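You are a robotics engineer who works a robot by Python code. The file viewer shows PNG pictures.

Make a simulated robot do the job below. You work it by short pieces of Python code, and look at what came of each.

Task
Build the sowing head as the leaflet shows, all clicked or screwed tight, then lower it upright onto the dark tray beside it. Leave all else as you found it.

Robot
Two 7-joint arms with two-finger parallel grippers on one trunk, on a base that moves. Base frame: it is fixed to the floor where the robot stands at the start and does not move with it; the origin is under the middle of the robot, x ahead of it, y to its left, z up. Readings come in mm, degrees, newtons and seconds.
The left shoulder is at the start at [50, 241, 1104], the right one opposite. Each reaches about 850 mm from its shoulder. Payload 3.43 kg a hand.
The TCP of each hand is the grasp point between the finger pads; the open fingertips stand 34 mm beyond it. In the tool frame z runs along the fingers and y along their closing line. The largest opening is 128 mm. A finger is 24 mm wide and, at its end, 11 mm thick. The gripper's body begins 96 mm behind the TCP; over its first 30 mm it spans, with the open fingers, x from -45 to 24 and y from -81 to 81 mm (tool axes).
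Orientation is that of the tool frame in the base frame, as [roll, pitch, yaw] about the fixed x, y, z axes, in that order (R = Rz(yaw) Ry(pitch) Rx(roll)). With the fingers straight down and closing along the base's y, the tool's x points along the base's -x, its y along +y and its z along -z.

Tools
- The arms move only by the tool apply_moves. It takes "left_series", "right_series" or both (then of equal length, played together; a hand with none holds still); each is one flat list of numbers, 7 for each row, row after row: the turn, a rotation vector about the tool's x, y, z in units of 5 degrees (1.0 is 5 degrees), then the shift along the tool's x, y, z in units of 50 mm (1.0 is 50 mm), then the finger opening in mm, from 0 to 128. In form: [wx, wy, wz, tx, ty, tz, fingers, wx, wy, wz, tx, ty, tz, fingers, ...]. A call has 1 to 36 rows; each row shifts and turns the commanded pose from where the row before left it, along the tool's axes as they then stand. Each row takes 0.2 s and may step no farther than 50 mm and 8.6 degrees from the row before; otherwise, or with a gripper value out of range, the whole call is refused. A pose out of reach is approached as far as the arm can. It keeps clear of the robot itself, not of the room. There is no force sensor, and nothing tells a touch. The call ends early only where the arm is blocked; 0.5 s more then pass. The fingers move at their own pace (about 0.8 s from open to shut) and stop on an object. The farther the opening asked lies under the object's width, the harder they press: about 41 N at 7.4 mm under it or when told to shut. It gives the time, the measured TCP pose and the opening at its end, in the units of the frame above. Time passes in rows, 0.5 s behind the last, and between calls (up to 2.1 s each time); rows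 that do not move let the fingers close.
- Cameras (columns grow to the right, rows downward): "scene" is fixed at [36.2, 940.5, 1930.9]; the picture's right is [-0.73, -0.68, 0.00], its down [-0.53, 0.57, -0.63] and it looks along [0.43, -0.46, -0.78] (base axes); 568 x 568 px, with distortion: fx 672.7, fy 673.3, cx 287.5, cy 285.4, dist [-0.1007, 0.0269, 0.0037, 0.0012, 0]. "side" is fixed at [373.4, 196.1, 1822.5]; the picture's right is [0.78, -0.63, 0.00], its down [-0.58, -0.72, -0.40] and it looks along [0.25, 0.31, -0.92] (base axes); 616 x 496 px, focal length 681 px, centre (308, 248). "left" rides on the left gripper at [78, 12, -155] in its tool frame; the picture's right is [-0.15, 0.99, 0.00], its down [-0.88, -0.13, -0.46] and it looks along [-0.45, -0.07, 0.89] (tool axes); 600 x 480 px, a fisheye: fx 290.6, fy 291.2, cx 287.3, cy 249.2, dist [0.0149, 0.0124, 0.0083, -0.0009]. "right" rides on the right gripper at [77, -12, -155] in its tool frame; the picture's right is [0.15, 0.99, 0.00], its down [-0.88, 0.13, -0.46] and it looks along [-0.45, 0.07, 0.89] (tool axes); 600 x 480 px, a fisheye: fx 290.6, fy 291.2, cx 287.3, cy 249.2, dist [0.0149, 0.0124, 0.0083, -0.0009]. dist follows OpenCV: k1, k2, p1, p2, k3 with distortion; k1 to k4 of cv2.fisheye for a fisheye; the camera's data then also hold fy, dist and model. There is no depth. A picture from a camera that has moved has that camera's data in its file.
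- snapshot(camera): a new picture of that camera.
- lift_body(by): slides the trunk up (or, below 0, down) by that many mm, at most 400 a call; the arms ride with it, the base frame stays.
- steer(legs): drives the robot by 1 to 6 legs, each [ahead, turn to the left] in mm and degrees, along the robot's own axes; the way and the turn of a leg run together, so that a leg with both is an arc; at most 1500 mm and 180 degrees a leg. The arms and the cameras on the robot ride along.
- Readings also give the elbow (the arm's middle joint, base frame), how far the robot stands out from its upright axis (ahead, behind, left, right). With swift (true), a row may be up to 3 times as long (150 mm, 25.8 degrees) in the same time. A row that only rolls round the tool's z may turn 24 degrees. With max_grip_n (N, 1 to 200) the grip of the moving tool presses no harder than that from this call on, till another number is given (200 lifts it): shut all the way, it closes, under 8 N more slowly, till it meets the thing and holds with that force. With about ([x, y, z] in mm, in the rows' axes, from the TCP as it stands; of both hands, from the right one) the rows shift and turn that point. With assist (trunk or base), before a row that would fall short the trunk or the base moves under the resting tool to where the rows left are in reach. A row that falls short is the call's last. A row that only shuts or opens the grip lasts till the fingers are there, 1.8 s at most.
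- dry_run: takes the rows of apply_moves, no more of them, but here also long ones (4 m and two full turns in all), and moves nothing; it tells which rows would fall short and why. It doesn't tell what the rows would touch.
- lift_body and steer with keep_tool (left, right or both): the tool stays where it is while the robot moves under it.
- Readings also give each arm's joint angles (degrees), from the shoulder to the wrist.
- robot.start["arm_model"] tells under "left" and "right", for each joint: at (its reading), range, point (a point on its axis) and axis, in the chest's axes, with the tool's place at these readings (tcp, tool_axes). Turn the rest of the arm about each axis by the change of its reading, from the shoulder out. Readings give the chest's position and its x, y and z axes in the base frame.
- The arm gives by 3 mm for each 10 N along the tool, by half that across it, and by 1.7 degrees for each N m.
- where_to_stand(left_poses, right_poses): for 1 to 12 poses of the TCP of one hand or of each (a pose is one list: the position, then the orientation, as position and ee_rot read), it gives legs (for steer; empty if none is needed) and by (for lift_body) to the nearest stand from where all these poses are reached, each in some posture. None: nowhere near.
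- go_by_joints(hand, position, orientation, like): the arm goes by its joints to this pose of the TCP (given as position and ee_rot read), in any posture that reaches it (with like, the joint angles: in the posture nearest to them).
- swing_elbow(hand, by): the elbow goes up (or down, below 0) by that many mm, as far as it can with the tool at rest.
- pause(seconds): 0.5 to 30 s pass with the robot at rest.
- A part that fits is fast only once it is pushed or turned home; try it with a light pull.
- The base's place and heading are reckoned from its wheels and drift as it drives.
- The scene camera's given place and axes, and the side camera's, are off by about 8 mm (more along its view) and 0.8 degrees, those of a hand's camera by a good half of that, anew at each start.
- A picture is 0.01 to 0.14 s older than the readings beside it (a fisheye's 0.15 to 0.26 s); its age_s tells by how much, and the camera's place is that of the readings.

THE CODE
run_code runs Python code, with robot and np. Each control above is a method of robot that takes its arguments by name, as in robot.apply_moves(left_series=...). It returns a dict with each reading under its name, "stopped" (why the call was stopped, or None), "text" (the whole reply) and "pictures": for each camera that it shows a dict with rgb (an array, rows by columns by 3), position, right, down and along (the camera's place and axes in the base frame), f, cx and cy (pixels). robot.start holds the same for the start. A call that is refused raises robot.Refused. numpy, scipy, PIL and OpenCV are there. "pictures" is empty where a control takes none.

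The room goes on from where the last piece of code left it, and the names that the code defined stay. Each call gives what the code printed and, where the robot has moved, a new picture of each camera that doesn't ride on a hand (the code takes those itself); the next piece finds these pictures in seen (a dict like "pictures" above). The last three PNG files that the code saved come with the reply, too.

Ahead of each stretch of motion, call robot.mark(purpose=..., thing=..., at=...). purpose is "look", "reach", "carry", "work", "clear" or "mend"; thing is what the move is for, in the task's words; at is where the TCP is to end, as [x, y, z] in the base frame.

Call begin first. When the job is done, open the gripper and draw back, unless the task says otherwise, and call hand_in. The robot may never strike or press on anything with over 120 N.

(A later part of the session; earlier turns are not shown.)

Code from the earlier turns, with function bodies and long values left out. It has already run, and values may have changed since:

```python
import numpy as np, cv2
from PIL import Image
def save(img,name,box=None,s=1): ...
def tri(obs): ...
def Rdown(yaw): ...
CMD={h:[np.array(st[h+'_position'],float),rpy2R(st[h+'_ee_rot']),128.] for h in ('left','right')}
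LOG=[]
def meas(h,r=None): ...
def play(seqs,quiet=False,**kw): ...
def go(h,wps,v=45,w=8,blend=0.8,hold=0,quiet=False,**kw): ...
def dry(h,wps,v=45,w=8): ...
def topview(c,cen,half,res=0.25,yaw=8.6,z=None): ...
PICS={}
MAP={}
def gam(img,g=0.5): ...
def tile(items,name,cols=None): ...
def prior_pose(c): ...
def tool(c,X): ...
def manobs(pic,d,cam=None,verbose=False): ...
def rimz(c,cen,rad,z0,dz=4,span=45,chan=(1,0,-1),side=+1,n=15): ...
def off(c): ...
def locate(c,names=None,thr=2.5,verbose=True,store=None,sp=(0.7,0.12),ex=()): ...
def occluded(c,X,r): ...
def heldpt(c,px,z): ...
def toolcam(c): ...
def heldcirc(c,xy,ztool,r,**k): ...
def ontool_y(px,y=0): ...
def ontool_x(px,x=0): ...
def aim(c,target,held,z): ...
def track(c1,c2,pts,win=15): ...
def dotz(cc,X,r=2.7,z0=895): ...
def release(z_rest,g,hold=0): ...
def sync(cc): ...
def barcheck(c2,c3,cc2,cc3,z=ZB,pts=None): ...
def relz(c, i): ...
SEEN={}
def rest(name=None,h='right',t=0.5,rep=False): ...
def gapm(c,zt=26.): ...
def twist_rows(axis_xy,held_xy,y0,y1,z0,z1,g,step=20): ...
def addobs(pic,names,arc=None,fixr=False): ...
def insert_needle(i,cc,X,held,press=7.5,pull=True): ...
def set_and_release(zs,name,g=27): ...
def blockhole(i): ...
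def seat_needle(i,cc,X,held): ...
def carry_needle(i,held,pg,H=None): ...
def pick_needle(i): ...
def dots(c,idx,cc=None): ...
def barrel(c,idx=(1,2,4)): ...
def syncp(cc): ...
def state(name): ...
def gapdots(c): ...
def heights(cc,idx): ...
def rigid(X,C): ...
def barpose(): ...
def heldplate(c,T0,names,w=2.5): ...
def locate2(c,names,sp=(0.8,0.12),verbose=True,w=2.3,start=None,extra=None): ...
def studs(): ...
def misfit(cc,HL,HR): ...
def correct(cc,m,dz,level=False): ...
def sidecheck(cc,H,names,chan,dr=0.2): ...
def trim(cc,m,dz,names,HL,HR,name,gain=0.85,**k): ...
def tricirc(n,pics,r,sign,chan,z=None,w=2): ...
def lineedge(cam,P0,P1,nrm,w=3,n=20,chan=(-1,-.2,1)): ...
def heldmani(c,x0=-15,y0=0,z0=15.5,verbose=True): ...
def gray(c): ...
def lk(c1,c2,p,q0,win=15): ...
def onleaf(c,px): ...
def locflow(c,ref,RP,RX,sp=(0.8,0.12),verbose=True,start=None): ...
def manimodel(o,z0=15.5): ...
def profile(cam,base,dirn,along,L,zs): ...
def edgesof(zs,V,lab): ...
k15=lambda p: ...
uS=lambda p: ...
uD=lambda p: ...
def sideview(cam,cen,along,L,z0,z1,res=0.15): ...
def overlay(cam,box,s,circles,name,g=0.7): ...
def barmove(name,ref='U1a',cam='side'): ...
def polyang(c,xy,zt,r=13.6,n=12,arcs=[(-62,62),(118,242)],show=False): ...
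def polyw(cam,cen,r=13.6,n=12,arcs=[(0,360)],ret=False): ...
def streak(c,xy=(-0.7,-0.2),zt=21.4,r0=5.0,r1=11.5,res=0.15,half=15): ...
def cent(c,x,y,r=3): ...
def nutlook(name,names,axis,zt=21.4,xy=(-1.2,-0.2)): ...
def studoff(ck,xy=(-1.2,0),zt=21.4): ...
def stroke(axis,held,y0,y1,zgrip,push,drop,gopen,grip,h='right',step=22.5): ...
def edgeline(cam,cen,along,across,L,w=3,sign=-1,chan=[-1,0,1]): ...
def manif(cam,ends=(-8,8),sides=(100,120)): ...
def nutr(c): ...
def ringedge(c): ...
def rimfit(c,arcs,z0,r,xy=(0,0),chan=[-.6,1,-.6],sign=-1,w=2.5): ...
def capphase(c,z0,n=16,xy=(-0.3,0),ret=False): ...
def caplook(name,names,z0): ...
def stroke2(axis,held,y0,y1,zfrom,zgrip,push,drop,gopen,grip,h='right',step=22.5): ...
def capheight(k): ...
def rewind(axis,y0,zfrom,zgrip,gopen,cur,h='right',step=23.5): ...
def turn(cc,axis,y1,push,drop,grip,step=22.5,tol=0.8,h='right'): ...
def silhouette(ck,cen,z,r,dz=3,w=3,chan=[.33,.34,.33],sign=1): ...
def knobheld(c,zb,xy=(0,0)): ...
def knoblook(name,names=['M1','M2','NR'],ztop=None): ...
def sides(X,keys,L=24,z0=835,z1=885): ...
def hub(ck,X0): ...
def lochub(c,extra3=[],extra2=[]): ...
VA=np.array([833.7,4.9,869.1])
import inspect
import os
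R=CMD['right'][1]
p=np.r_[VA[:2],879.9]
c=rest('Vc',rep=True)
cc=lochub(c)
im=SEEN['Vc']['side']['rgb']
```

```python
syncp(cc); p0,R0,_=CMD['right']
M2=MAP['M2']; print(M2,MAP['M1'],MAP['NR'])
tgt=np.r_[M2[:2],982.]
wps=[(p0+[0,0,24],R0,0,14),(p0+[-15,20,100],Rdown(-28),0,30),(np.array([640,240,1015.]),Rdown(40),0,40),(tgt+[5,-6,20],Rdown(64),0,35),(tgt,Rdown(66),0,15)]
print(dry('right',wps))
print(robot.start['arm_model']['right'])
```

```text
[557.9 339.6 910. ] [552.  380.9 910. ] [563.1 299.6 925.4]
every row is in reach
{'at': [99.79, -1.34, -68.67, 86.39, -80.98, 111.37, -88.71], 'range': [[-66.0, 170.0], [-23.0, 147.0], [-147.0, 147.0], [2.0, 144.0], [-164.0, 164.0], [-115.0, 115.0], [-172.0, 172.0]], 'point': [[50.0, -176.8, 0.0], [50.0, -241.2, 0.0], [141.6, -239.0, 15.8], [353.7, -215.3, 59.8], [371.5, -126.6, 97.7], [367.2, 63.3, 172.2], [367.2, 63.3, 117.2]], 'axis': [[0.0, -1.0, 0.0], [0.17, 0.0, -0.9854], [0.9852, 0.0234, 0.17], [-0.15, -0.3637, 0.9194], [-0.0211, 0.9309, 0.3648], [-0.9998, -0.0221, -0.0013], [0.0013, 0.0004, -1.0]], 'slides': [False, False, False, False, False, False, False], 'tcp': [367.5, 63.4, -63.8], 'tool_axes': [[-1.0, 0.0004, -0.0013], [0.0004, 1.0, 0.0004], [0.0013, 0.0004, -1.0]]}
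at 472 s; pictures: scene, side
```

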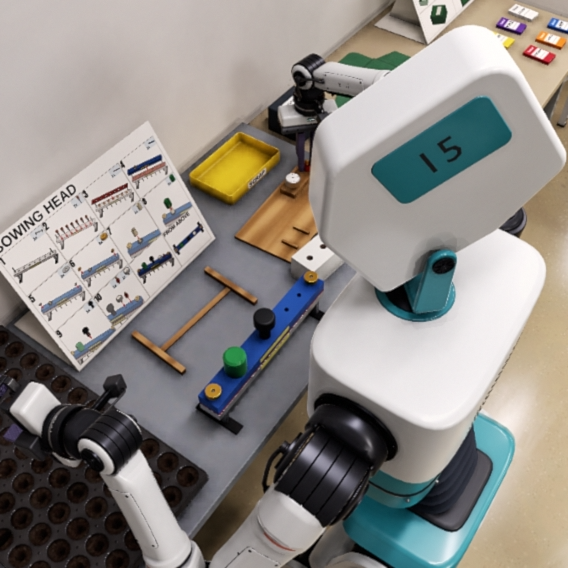

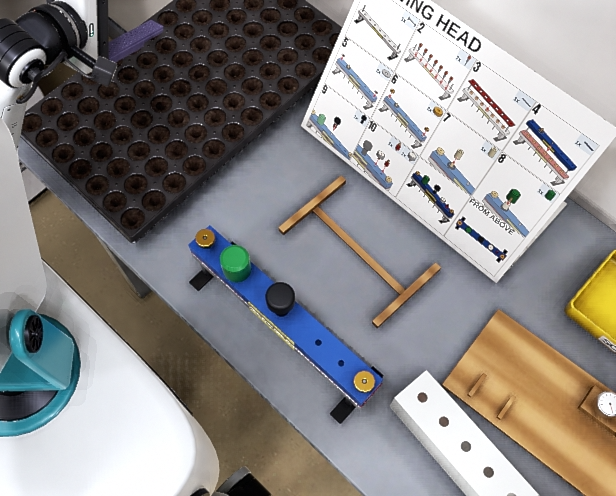

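```python
wps[0]=(p0+[0,0,32],R0,0,14)
robot.mark(purpose='carry',thing='red valve',at=[float(M2[0]),float(M2[1]),950.])
go('right',wps,quiet=True)
c=rest('Vd',rep=True)
cc=locate2(c,['M1','M2','NR','O1','O2','O3'])
print(cc['P'][0],tool(cc,M2))
for z,r in ((11.2,3.4),(22.3,9)):
    print(heldcirc(c,(0,0),z,r,w=1.5))
save(gam(c['rgb'],0.7),'a.png',(200,130,400,290),6)
save(SEEN['Vd']['side']['rgb'],'b.png',(280,300,420,420),7)
```

```text
right t=476.5 p=[557.2 340.  983.3] err=[-0.7  0.4  1.3] rerr=[0.13, 0.05, 0.0] g=16.5 q=[114, 41, -108, 128, -76, 78, -155] 
loc2 d [-0.17, -0.21, 0.59, -0.09, -0.01, 0.01] {'M2': [-0.0, -0.0], 'NR': [0.1, 0.1], 'O1': [0.0, -0.1], 'O2': [-0.0, -0.1], 'O3': [-0.1, 0.1]} rejected ['M1'] extra rms 
[556.6 340.5 984.2] [ 0.4 -1.7 74.2]
(array([-0.3,  0.2, 11.2]), np.float64(3.6694337878619883), 0.13315134541247042)
(array([-0. ,  0.2, 22.3]), np.float64(8.869696939425575), 0.44070929789189073)
at 476 s; pictures: scene, side, a.png, b.png
```

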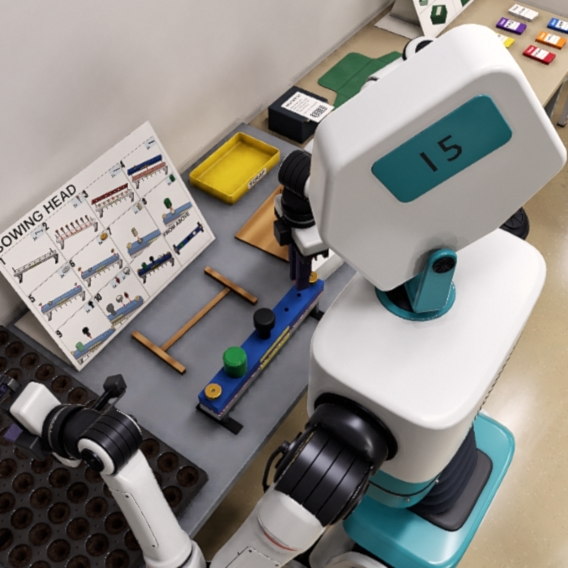

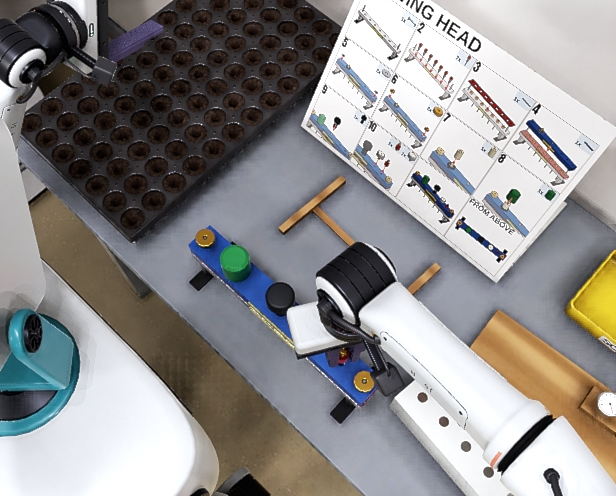

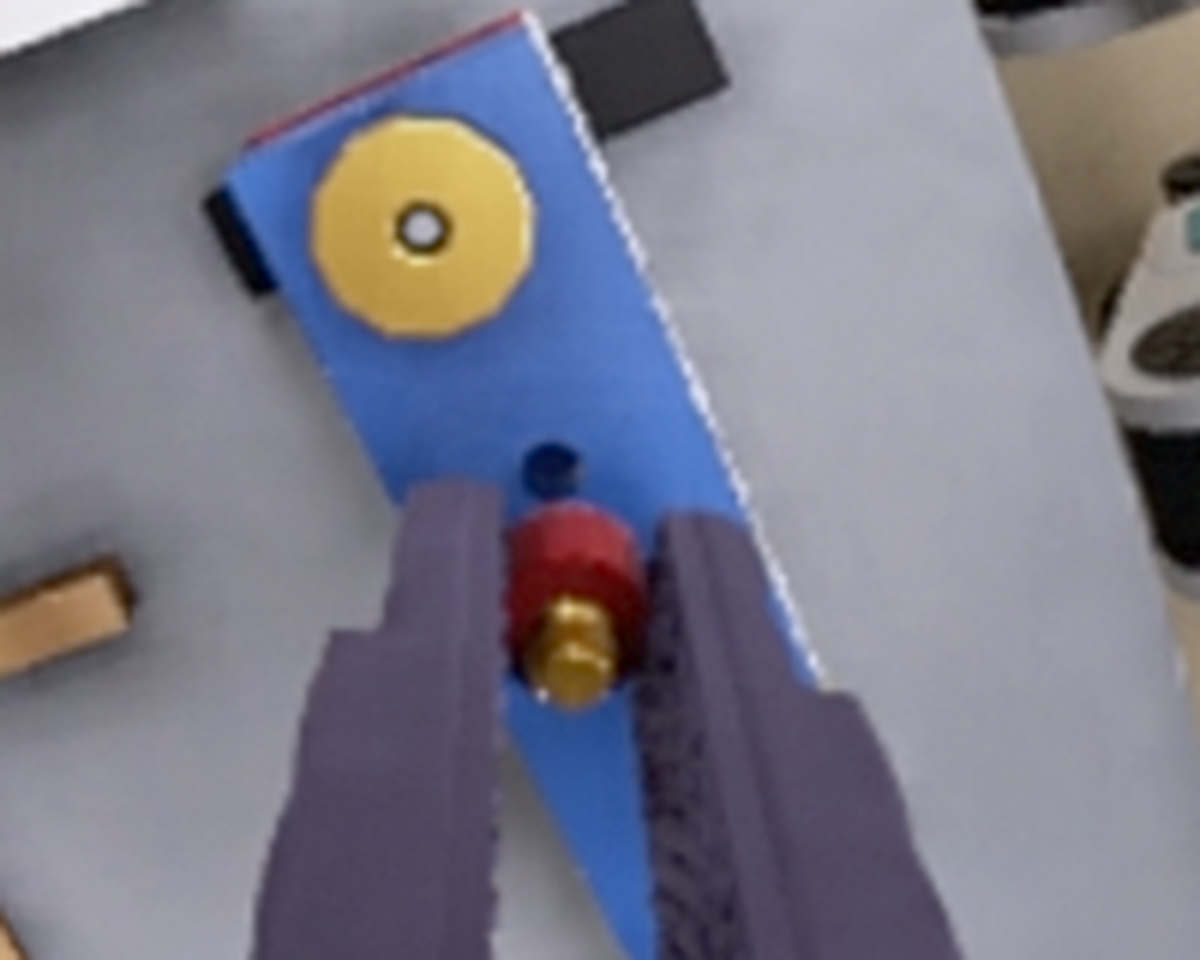

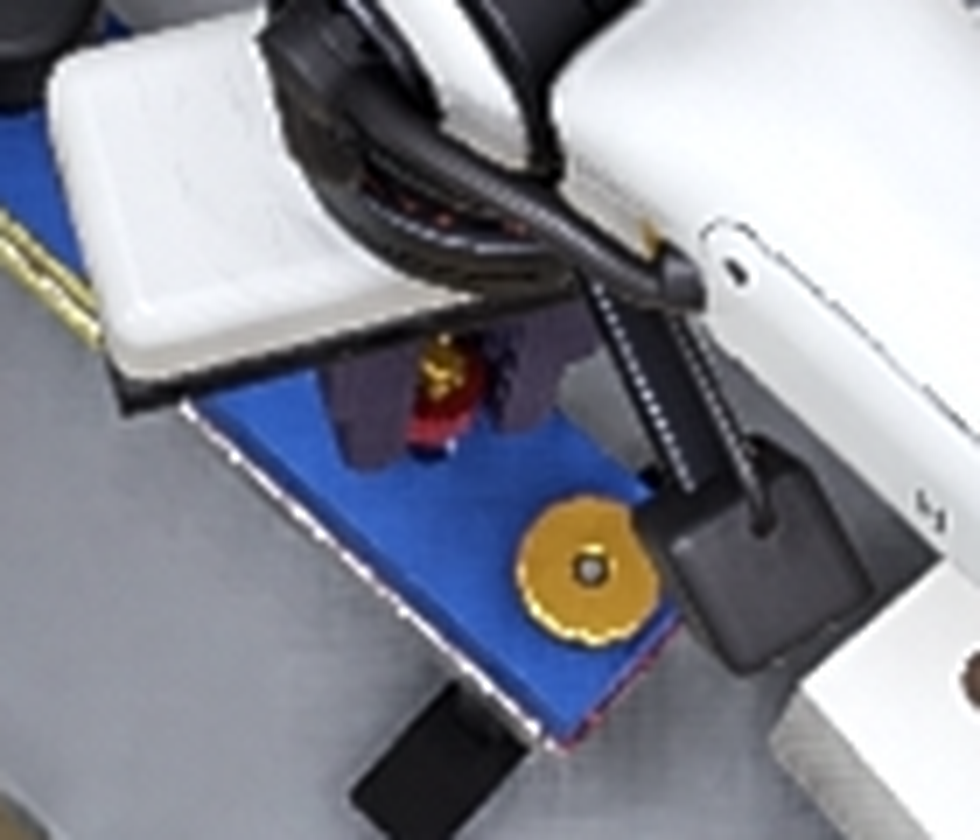

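```python
HV=np.array([-0.1,0.2,40.])
syncp(cc); R=CMD['right'][1]
q=aim(cc,M2,HV,963.)
go('right',[(np.r_[q[:2],975.],R,0,10),(q,R,0,10)],quiet=True)
c=rest('Ve',rep=True)
cc=locate2(c,['M1','NR','O1','O2','O3'])
print(cc['P'][0],tool(cc,M2))
tc=toolcam(c)
ims=[overlay(tc,(260,190,330,260),14,[([0.1,0.2,-11.2],3.5,'cyan'),([0.1,0.2,-22.3],9,'lime'),([0.1,0.2,-36.1],9,'yellow')],None)]
ims[0].save('a.png')
save(SEEN['Ve']['side']['rgb'],'b.png',(280,300,420,420),7)
save(SEEN['Ve']['scene']['rgb'],'c.png',(260,240,340,320),10)
```

```text
right t=478.1 p=[559.4 338.8 961.8] err=[ 1.3 -0.6 -1.2] rerr=[0.13, 0.05, 0.0] g=16.5 q=[112, 41, -111, 128, -80, 75, -154] 
loc2 d [-0.23, 0.11, 0.65, -0.05, 0.01, -0.02] {'NR': [0.0, 0.1], 'O1': [0.0, -0.2], 'O2': [0.0, -0.1], 'O3': [-0.1, 0.1]} rejected ['M1'] extra rms 
[559.4 339.3 962.7] [ 0.4  1.3 52.7]
at 478 s; pictures: scene, side, a.png, b.png, c.png
```

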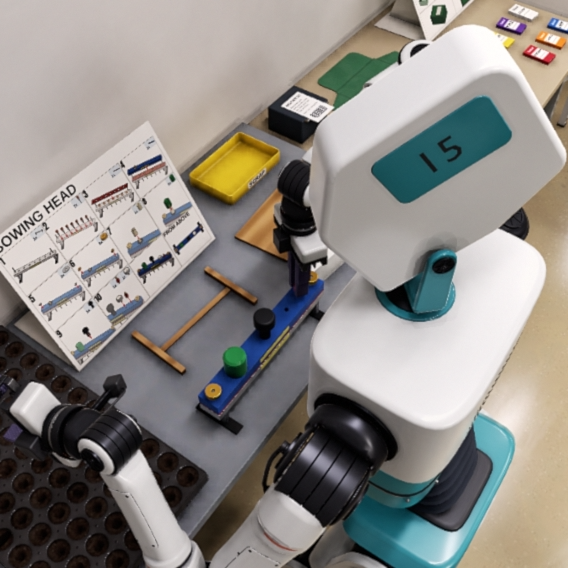

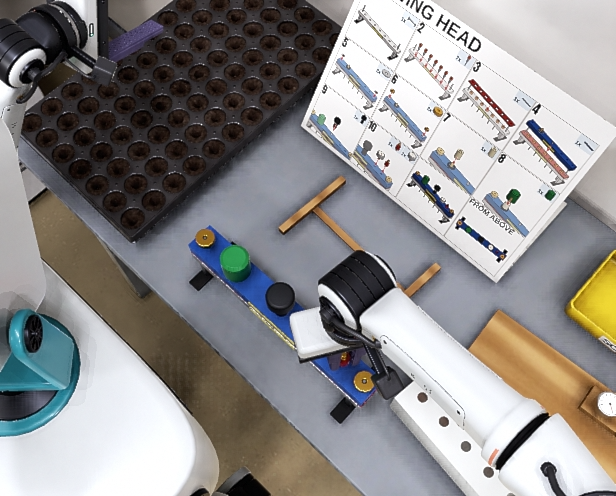

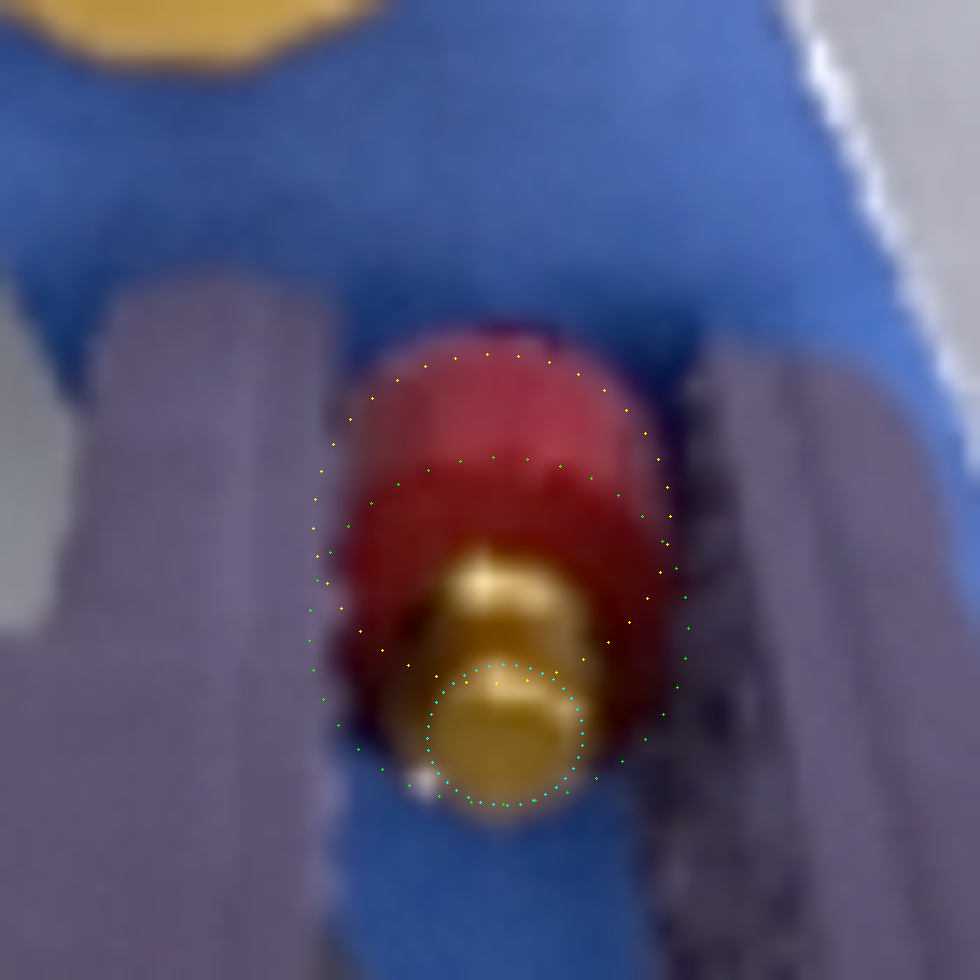

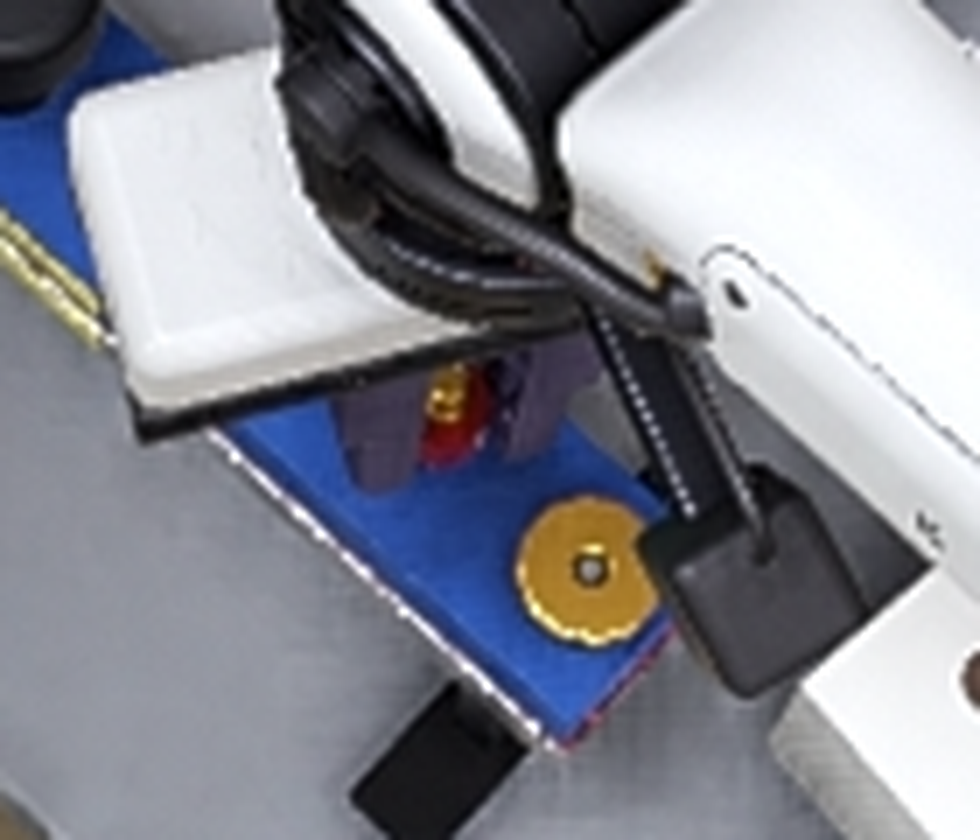

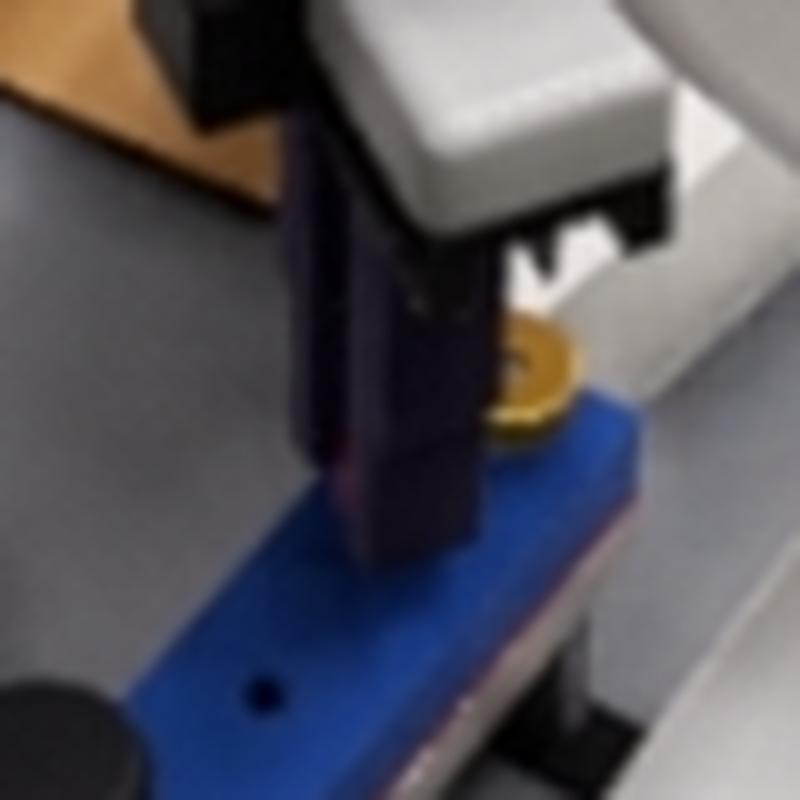

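```python
out=Image.new('RGB',(1890,700))
for i,n in enumerate(['Vc','Vd','Ve']):
    tc=toolcam(PICS[n])
    im=overlay(tc,(273,203,318,253),14,[([0.1,0.2,-11.2],3.5,'cyan'),([0.1,0.2,-22.3],9,'lime'),([0.1,0.2,-36.1],9,'yellow')],None)
    out.paste(im,(i*630,0))
    print(n,heldcirc(PICS[n],(0,0.2),36.1,9,w=2.5,arc=[(130,230)],fixr=True,sign=-1,chan=[1,-1,0] if n=='Vc' else [1,0,-1]), heldcirc(PICS[n],(0,0.2),22.3,9,w=1.5,arc=[(130,230)],fixr=True,sign=1,chan=[1,0,0]))
out.save('a.png')
```

```text
Vc (array([ 0.2, -0.5, 36.1]), 9, 0.19629614333904222) (array([-0.3,  0.1, 22.3]), 9, 0.13628632895611403)
Vd (array([ 0.7, -0.1, 36.1]), 9, 0.048847285403610385) (array([-0.2, -0.4, 22.3]), 9, 0.0770649813926978)
Ve (array([ 0.8, -0.2, 36.1]), 9, 0.10510809672484811) (array([-0.4, -0.6, 22.3]), 9, 0.23867706961983437)
at 478 s; pictures: a.png
```

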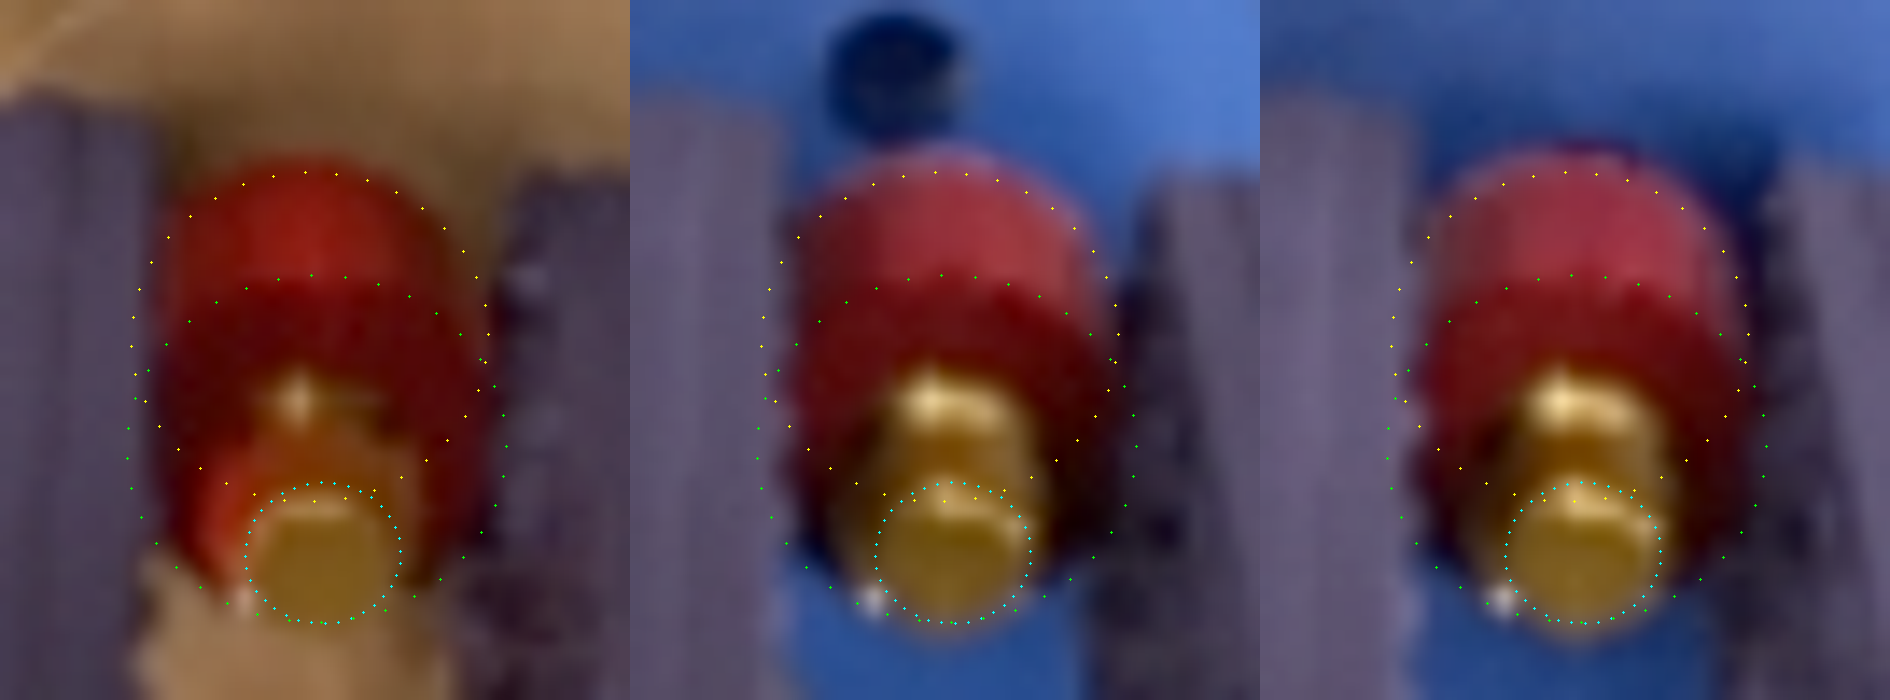

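```python
HV=np.array([0.3,0.1,40.])
syncp(cc); R=CMD['right'][1]
q=aim(cc,M2,HV,952.)
play({'right':[(np.r_[q[:2],961.],R,0),(np.r_[q[:2],957.],R,0),(q,R,0)]},quiet=True)
c=rest('Vf',rep=True)
cc=locate2(c,['NR','O1','O2','O3'])
print(cc['P'][0],tool(cc,M2),q)
print(heldcirc(c,(0,0.2),36.1,9,w=2.5,arc=[(130,230)],fixr=True,sign=-1,chan=[1,0,-1]), heldcirc(c,(0,0),11.2,3.5,w=1.5))
save(gam(c['rgb'],0.7),'a.png',(220,130,380,270),7)
```

```text
right t=479.5 p=[558.9 338.8 949.9] err=[ 0.7 -1.  -2.1] rerr=[0.35, 0.28, -0.1] g=16.5 q=[111, 41, -112, 129, -82, 74, -154] 
loc2 d [0.21, -0.08, 1.1, -0.08, -0.02, 0.04] {'NR': [0.0, 0.1], 'O1': [0.0, -0.2], 'O2': [-0.0, -0.1], 'O3': [-0.1, 0.1]} rejected [] extra rms 
[558.3 339.1 951.6] [-0.2  0.3 41.6] [558.2 339.8 952. ]
(array([ 0.7, -0.3, 36.1]), 9, 0.0476939373148042) (array([-0.5,  0.2, 11.2]), np.float64(3.757163857724167), 0.12778831900988652)
at 480 s; pictures: scene, side, a.png
```

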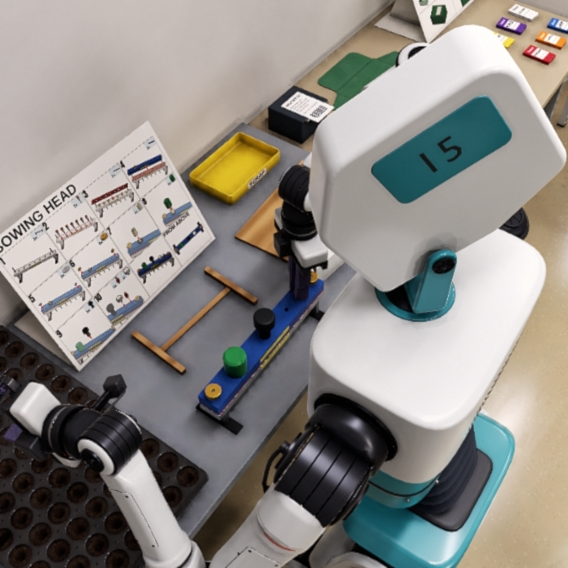

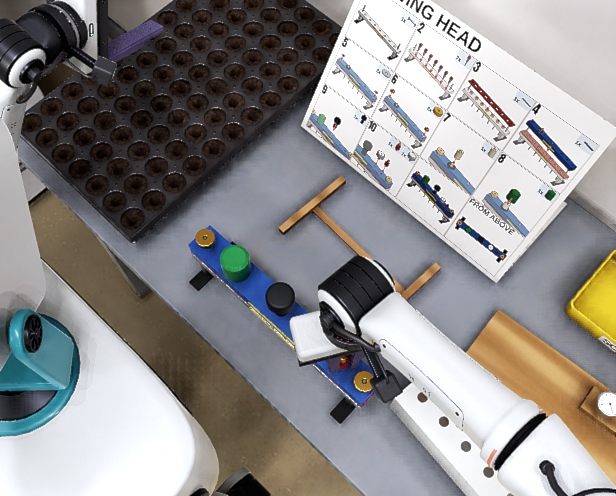

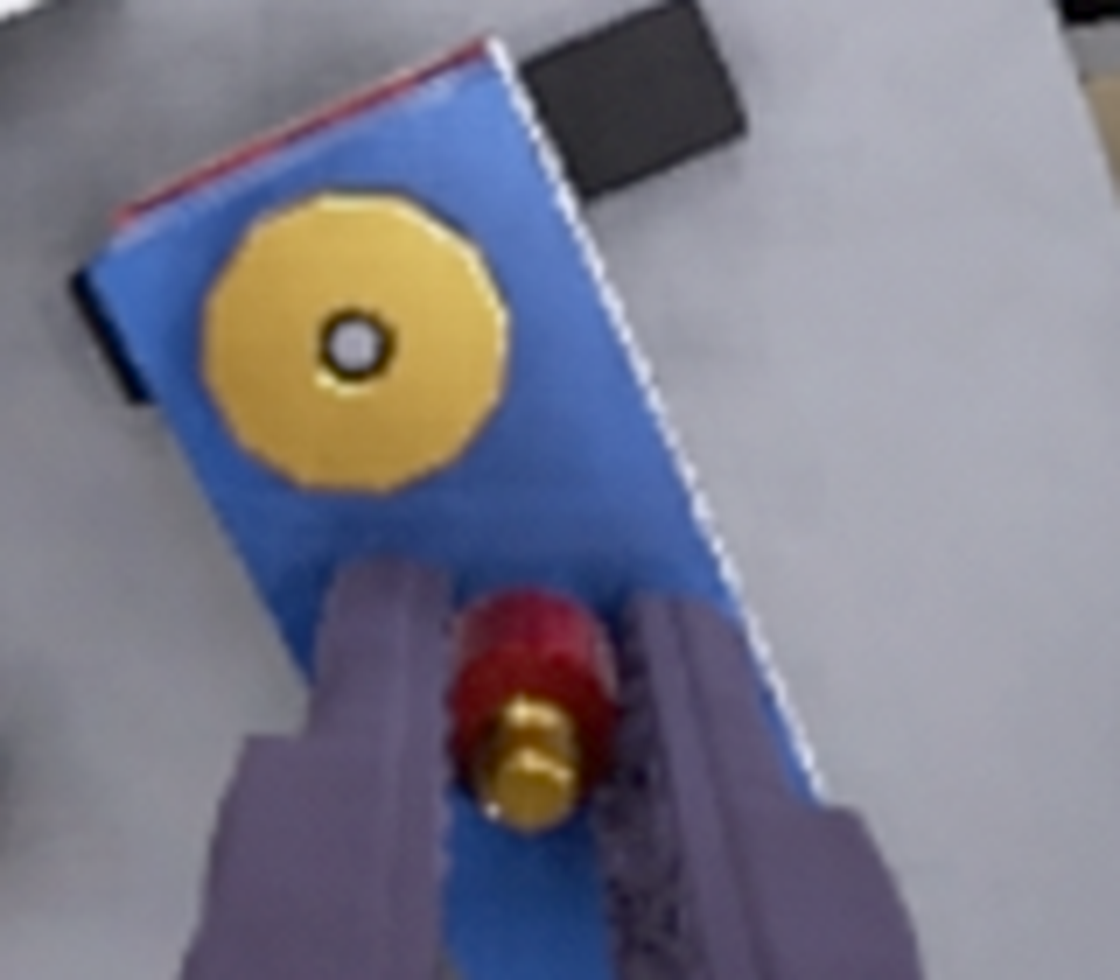

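```python
syncp(cc); p,R,_=CMD['right']
robot.mark(purpose='work',thing='red valve',at=[float(M2[0]),float(M2[1]),946.])
q=np.r_[p[:2],944.5]
play({'right':[(np.r_[p[:2],947.5],R,0),(q,R,0)]},quiet=True)
c=rest('Vg',rep=True)
cc=locate2(c,['NR','O1','O2','O3'])
print(cc['P'][0],tool(cc,M2),q)
print(heldcirc(c,(0,0.2),36.1,9,w=2.5,arc=[(130,230)],fixr=True,sign=-1,chan=[1,0,-1]), heldcirc(c,(0,0),11.2,3.5,w=1.5))
tile([(gam(PICS[n]['rgb'],0.7),(255,180,335,260),11) for n in ('Vf','Vg')],'a.png')
```

```text
right t=480.7 p=[558.4 339.7 947.9] err=[0.1 0.6 3.4] rerr=[0.04, 0.09, 0.0] g=16.5 q=[110, 40, -112, 129, -82, 74, -154] 
loc2 d [-0.37, 0.02, 0.8, -0.06, -0.02, 0.03] {'NR': [0.1, 0.1], 'O1': [-0.0, -0.2], 'O2': [-0.0, -0.1], 'O3': [-0.0, 0.1]} rejected [] extra rms 
[557.9 340.  948.4] [ 0.3 -0.2 38.4] [558.3 339.1 944.5]
(array([ 0.7, -0.2, 36.1]), 9, 0.06515280003087476) (array([-0.5,  0.2, 11.2]), np.float64(3.8020632447394522), 0.08166913934448194)
at 481 s; pictures: scene, side, a.png
```

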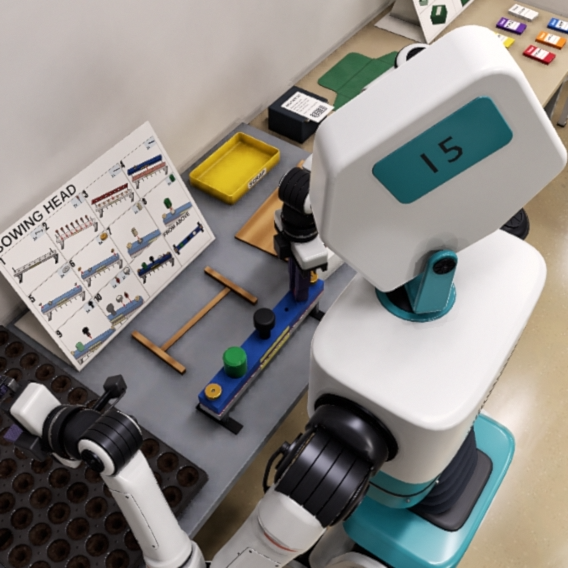

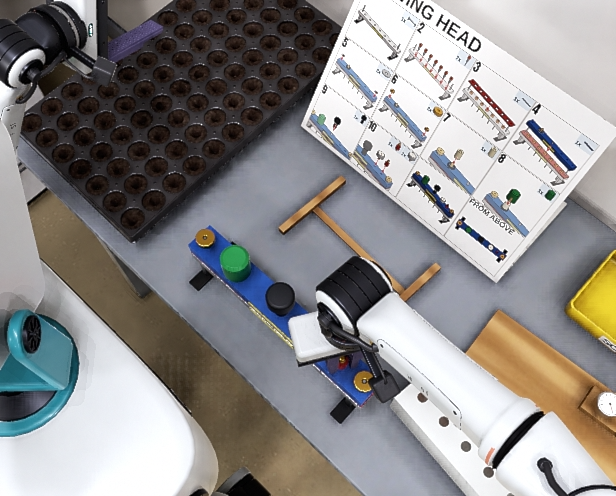

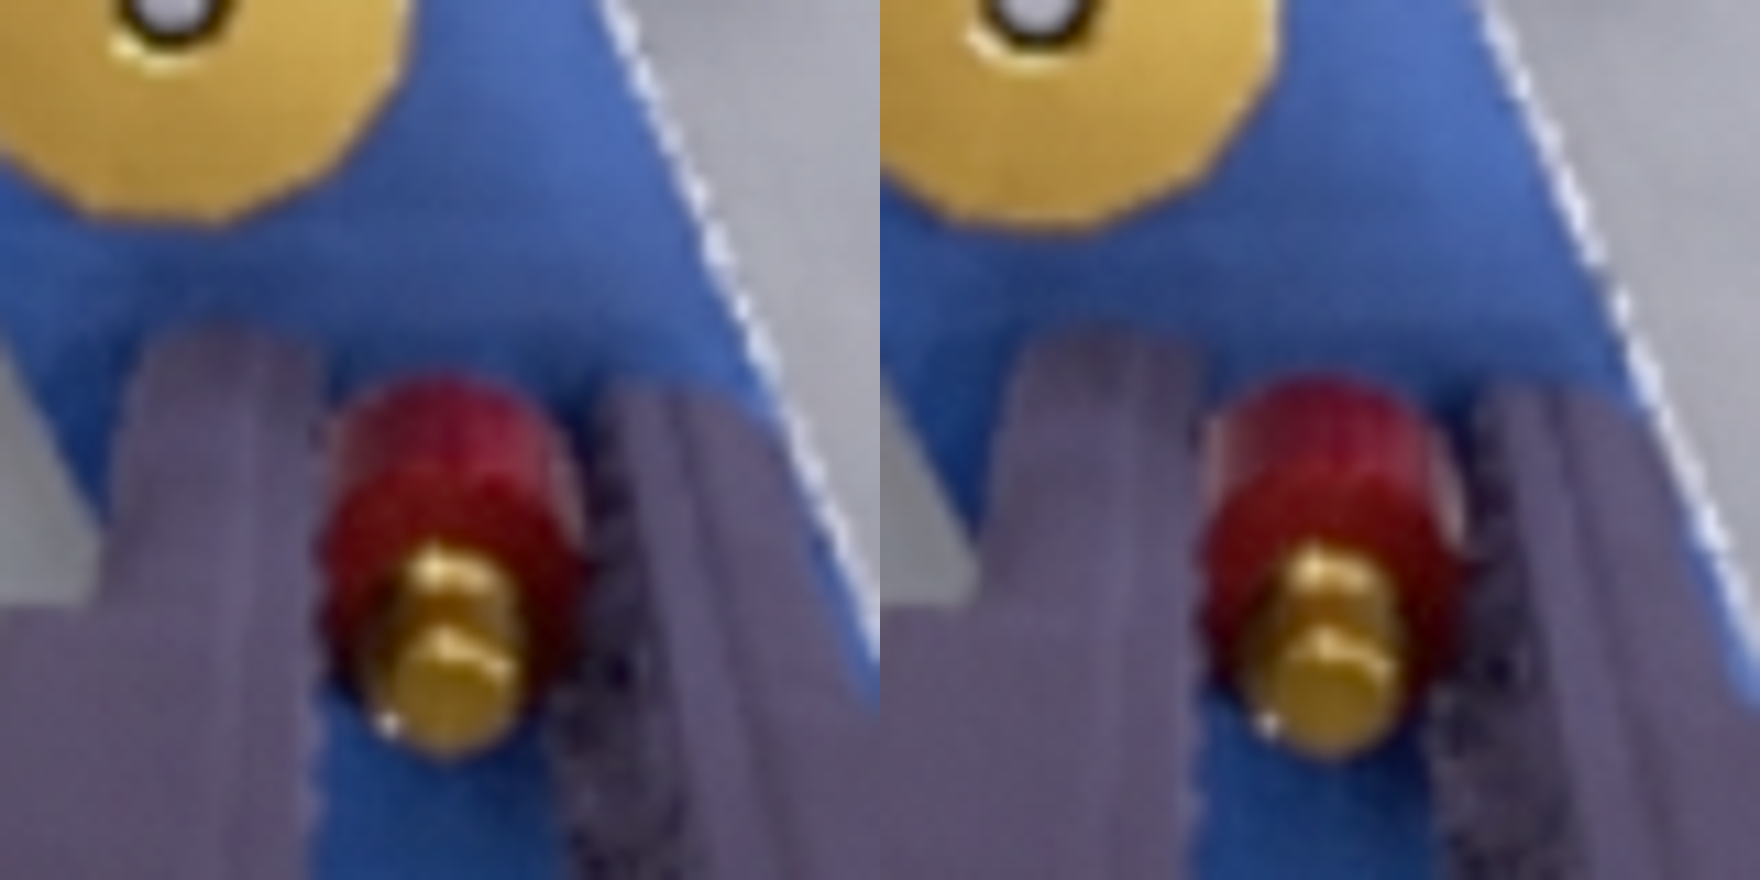

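```python
for l in LOG:
    h,pc,Rc,pm,Rm,t=l
    if h=='right' and t<200 and abs(pc[2]-pm[2])>2.0: print(round(t,1),np.round(pc,1),np.round(pm-pc,1))
```

```text
28.9 [520.8 577.3 908. ] [-0.7  0.5  7.9]
34.0 [520.3 577.3 910. ] [ 0.9 -0.3  9.3]
35.0 [520.3 577.3 924.5] [ 1.3 -0.  -2.2]
44.6 [527.6 536.7 910.4] [-0.1  0.8 10.1]
49.9 [528.1 536.8 909.4] [ 0.6 -1.1 10.9]
52.9 [528.1 536.8 905.4] [-0.7  0.2 11.1]
70.7 [534.4 494.9 910.4] [-0.8 -1.   7.7]
73.9 [534.4 494.9 917.4] [1.6 1.3 2.3]
83.0 [540.9 454.4 914.2] [ 0.5 -2.4  5.8]
93.2 [547.2 409.4 911.3] [-1.7  1.   6.9]
103.4 [552.  369.3 915.4] [0.4 0.9 4. ]
113.6 [558.5 326.1 913.9] [-0.1  0.9  5.2]
125.1 [534.4 494.6 914.2] [1.  0.1 7.3]
130.2 [534.6 494.9 913.2] [-0.7 -0.3  8.8]
131.3 [534.6 494.9 919.2] [-0.6 -0.3  2.8]
159.5 [538.6 466.8 920. ] [0.8 0.1 6.3]
160.8 [538.6 466.8 912. ] [ 0.8  0.1 14.3]
170.1 [747.3  15.  859.5] [ 0.  -1.1  2.8]
197.0 [643.9 281.6 852. ] [ 0.7 -1.   2.4]
at 481 s; pictures: none, as the robot has not moved
```

```python
p,R,_=CMD['right']
play({'right':[(np.r_[p[:2],939.],R,0)]},quiet=True)
c=rest('Vh',rep=True)
cc=locate2(c,['NR','O1','O2','O3'])
print(cc['P'][0],tool(cc,M2))
print(heldcirc(c,(0,0.2),36.1,9,w=2.5,arc=[(130,230)],fixr=True,sign=-1,chan=[1,0,-1]), heldcirc(c,(0,0),11.2,3.5,w=1.5))
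tile([(gam(PICS[n]['rgb'],0.7),(255,180,335,260),11) for n in ('Vg','Vh')],'a.png')
```

```text
right t=481.8 p=[558.4 339.7 947.9] err=[0.1 0.6 8.9] rerr=[0.04, 0.09, 0.0] g=16.5 q=[110, 40, -112, 128, -82, 74, -154] 
loc2 d [-0.29, 0.02, 0.85, -0.06, -0.03, 0.03] {'NR': [0.1, 0.1], 'O1': [-0.0, -0.2], 'O2': [-0.0, -0.1], 'O3': [-0.0, 0.1]} rejected [] extra rms 
[557.8 340.  948.4] [ 0.3 -0.2 38.4]
(array([ 0.6, -0.3, 36.1]), 9, 0.08811807430286756) (array([-0.4,  0.2, 11.2]), np.float64(3.787252970171362), 0.10805979556974887)
at 482 s; pictures: scene, side, a.png
```

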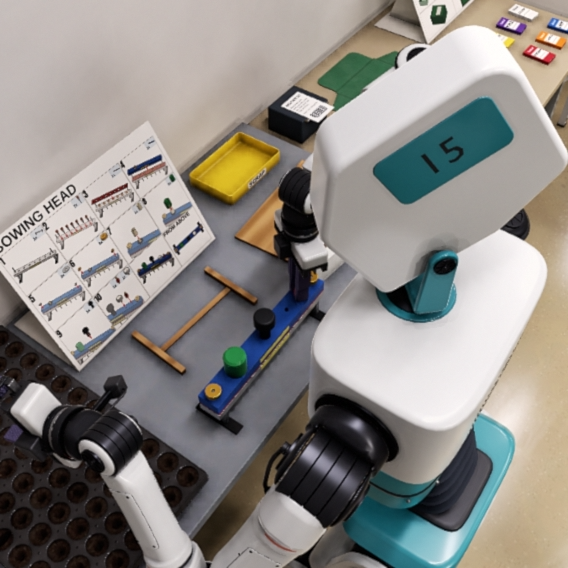

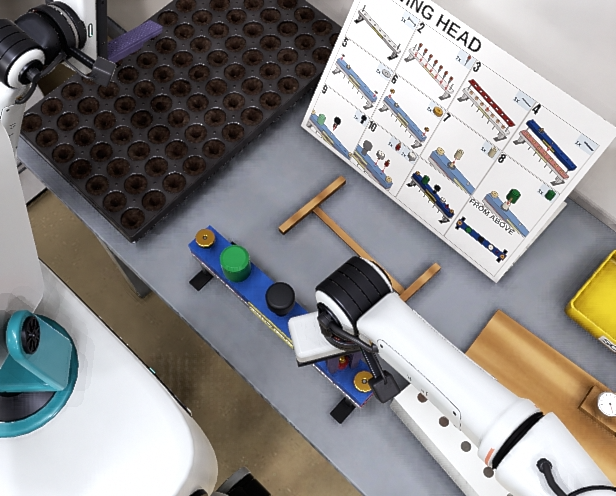

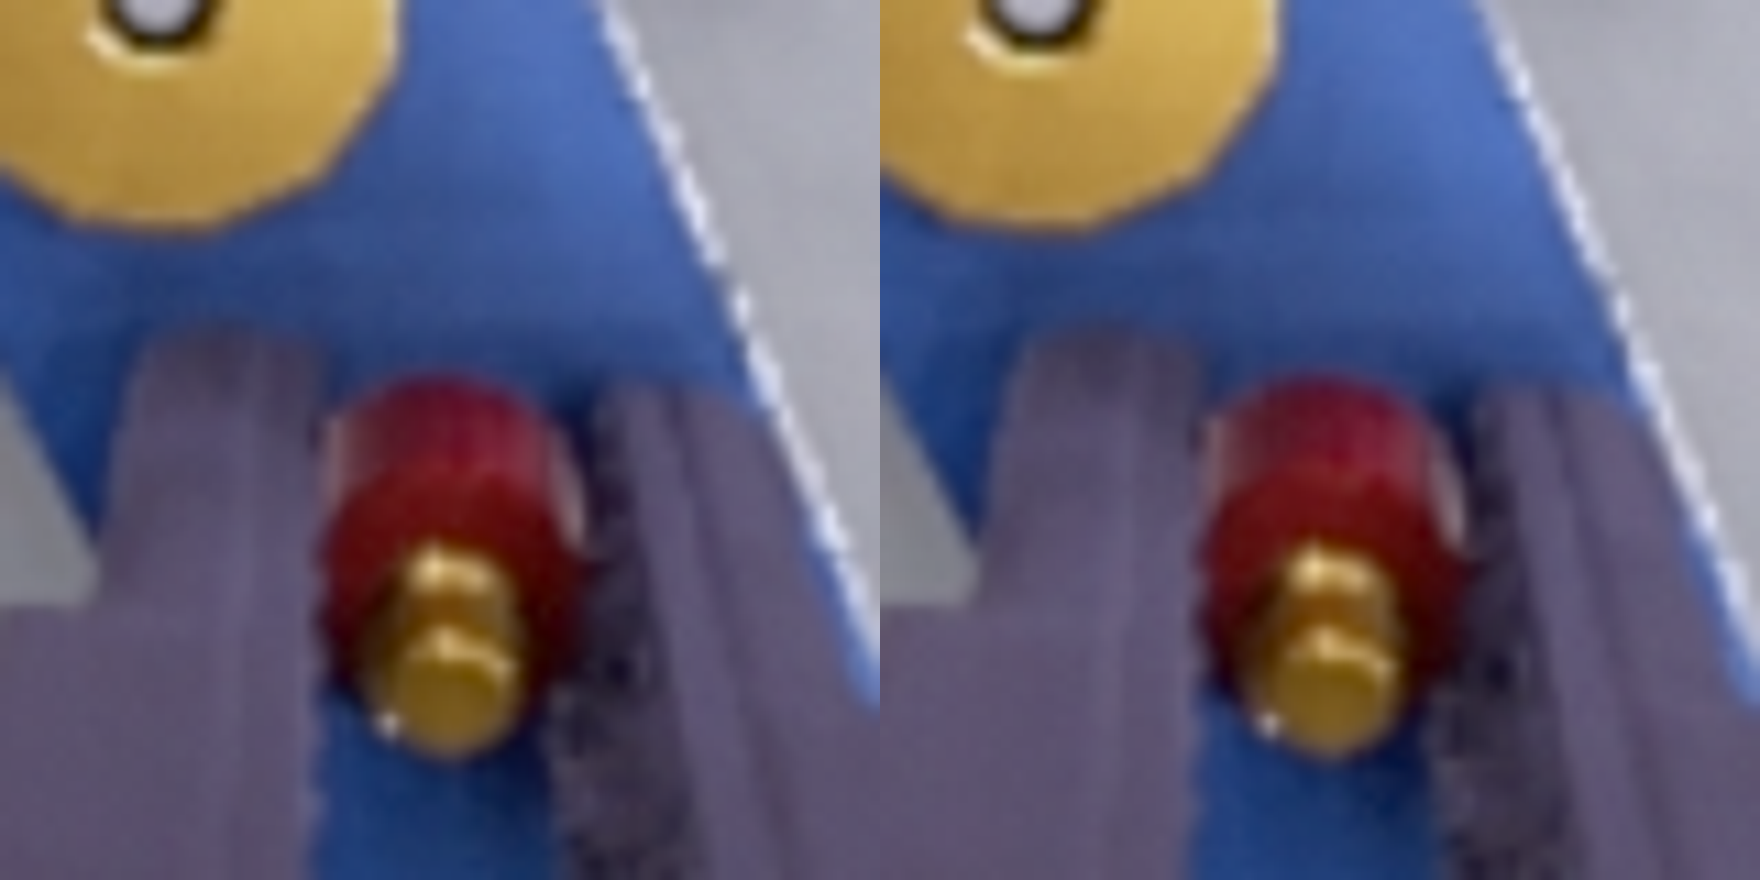

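```python
p,R,_=CMD['right']
STK={'yaw':66.}
ax=p[:2].copy()
rows=[(np.r_[ax,945.5],R,0)]+twist_rows(ax,(0,0),66,-255,945.5,944.6,0,step=22)
play({'right':rows},quiet=True,max_grip_n=20); STK['yaw']=-255
c=rest('Vi',rep=True)
cc=locate2(c,['NR','M1','O1','O2','O3'])
print(cc['P'][0],tool(cc,M2))
print(heldcirc(c,(0,0.2),36.1,9,w=2.5,arc=[(130,230)],fixr=True,sign=-1,chan=[1,0,-1]), heldcirc(c,(0,0),11.2,3.5,w=1.5))
tile([(gam(PICS[n]['rgb'],0.7),(235,140,355,260),8) for n in ('Vh','Vi')],'a.png')
```

```text
right t=486.0 p=[558.7 338.5 943.1] err=[ 0.4 -0.6 -1.5] rerr=[-0.0, 0.0, -0.3] g=16.8 q=[127, 32, -130, 129, -75, 58, 165] 
loc2 d [-0.53, 0.3, 0.57, -0.02, -0.01, 0.03] {'NR': [0.0, 0.1], 'O1': [0.1, -0.1], 'O2': [-0.1, -0.0]} rejected ['M1', 'O3'] extra rms 
[558.1 338.5 944.9] [-1.2 -0.1 34.9]
(array([-2.1,  0.1, 36.1]), 9, 0.03917993131531716) (array([ 1.4, -0.4, 11.2]), np.float64(3.5220904005080325), 0.3227378879750633)
at 486 s; pictures: scene, side, a.png
```

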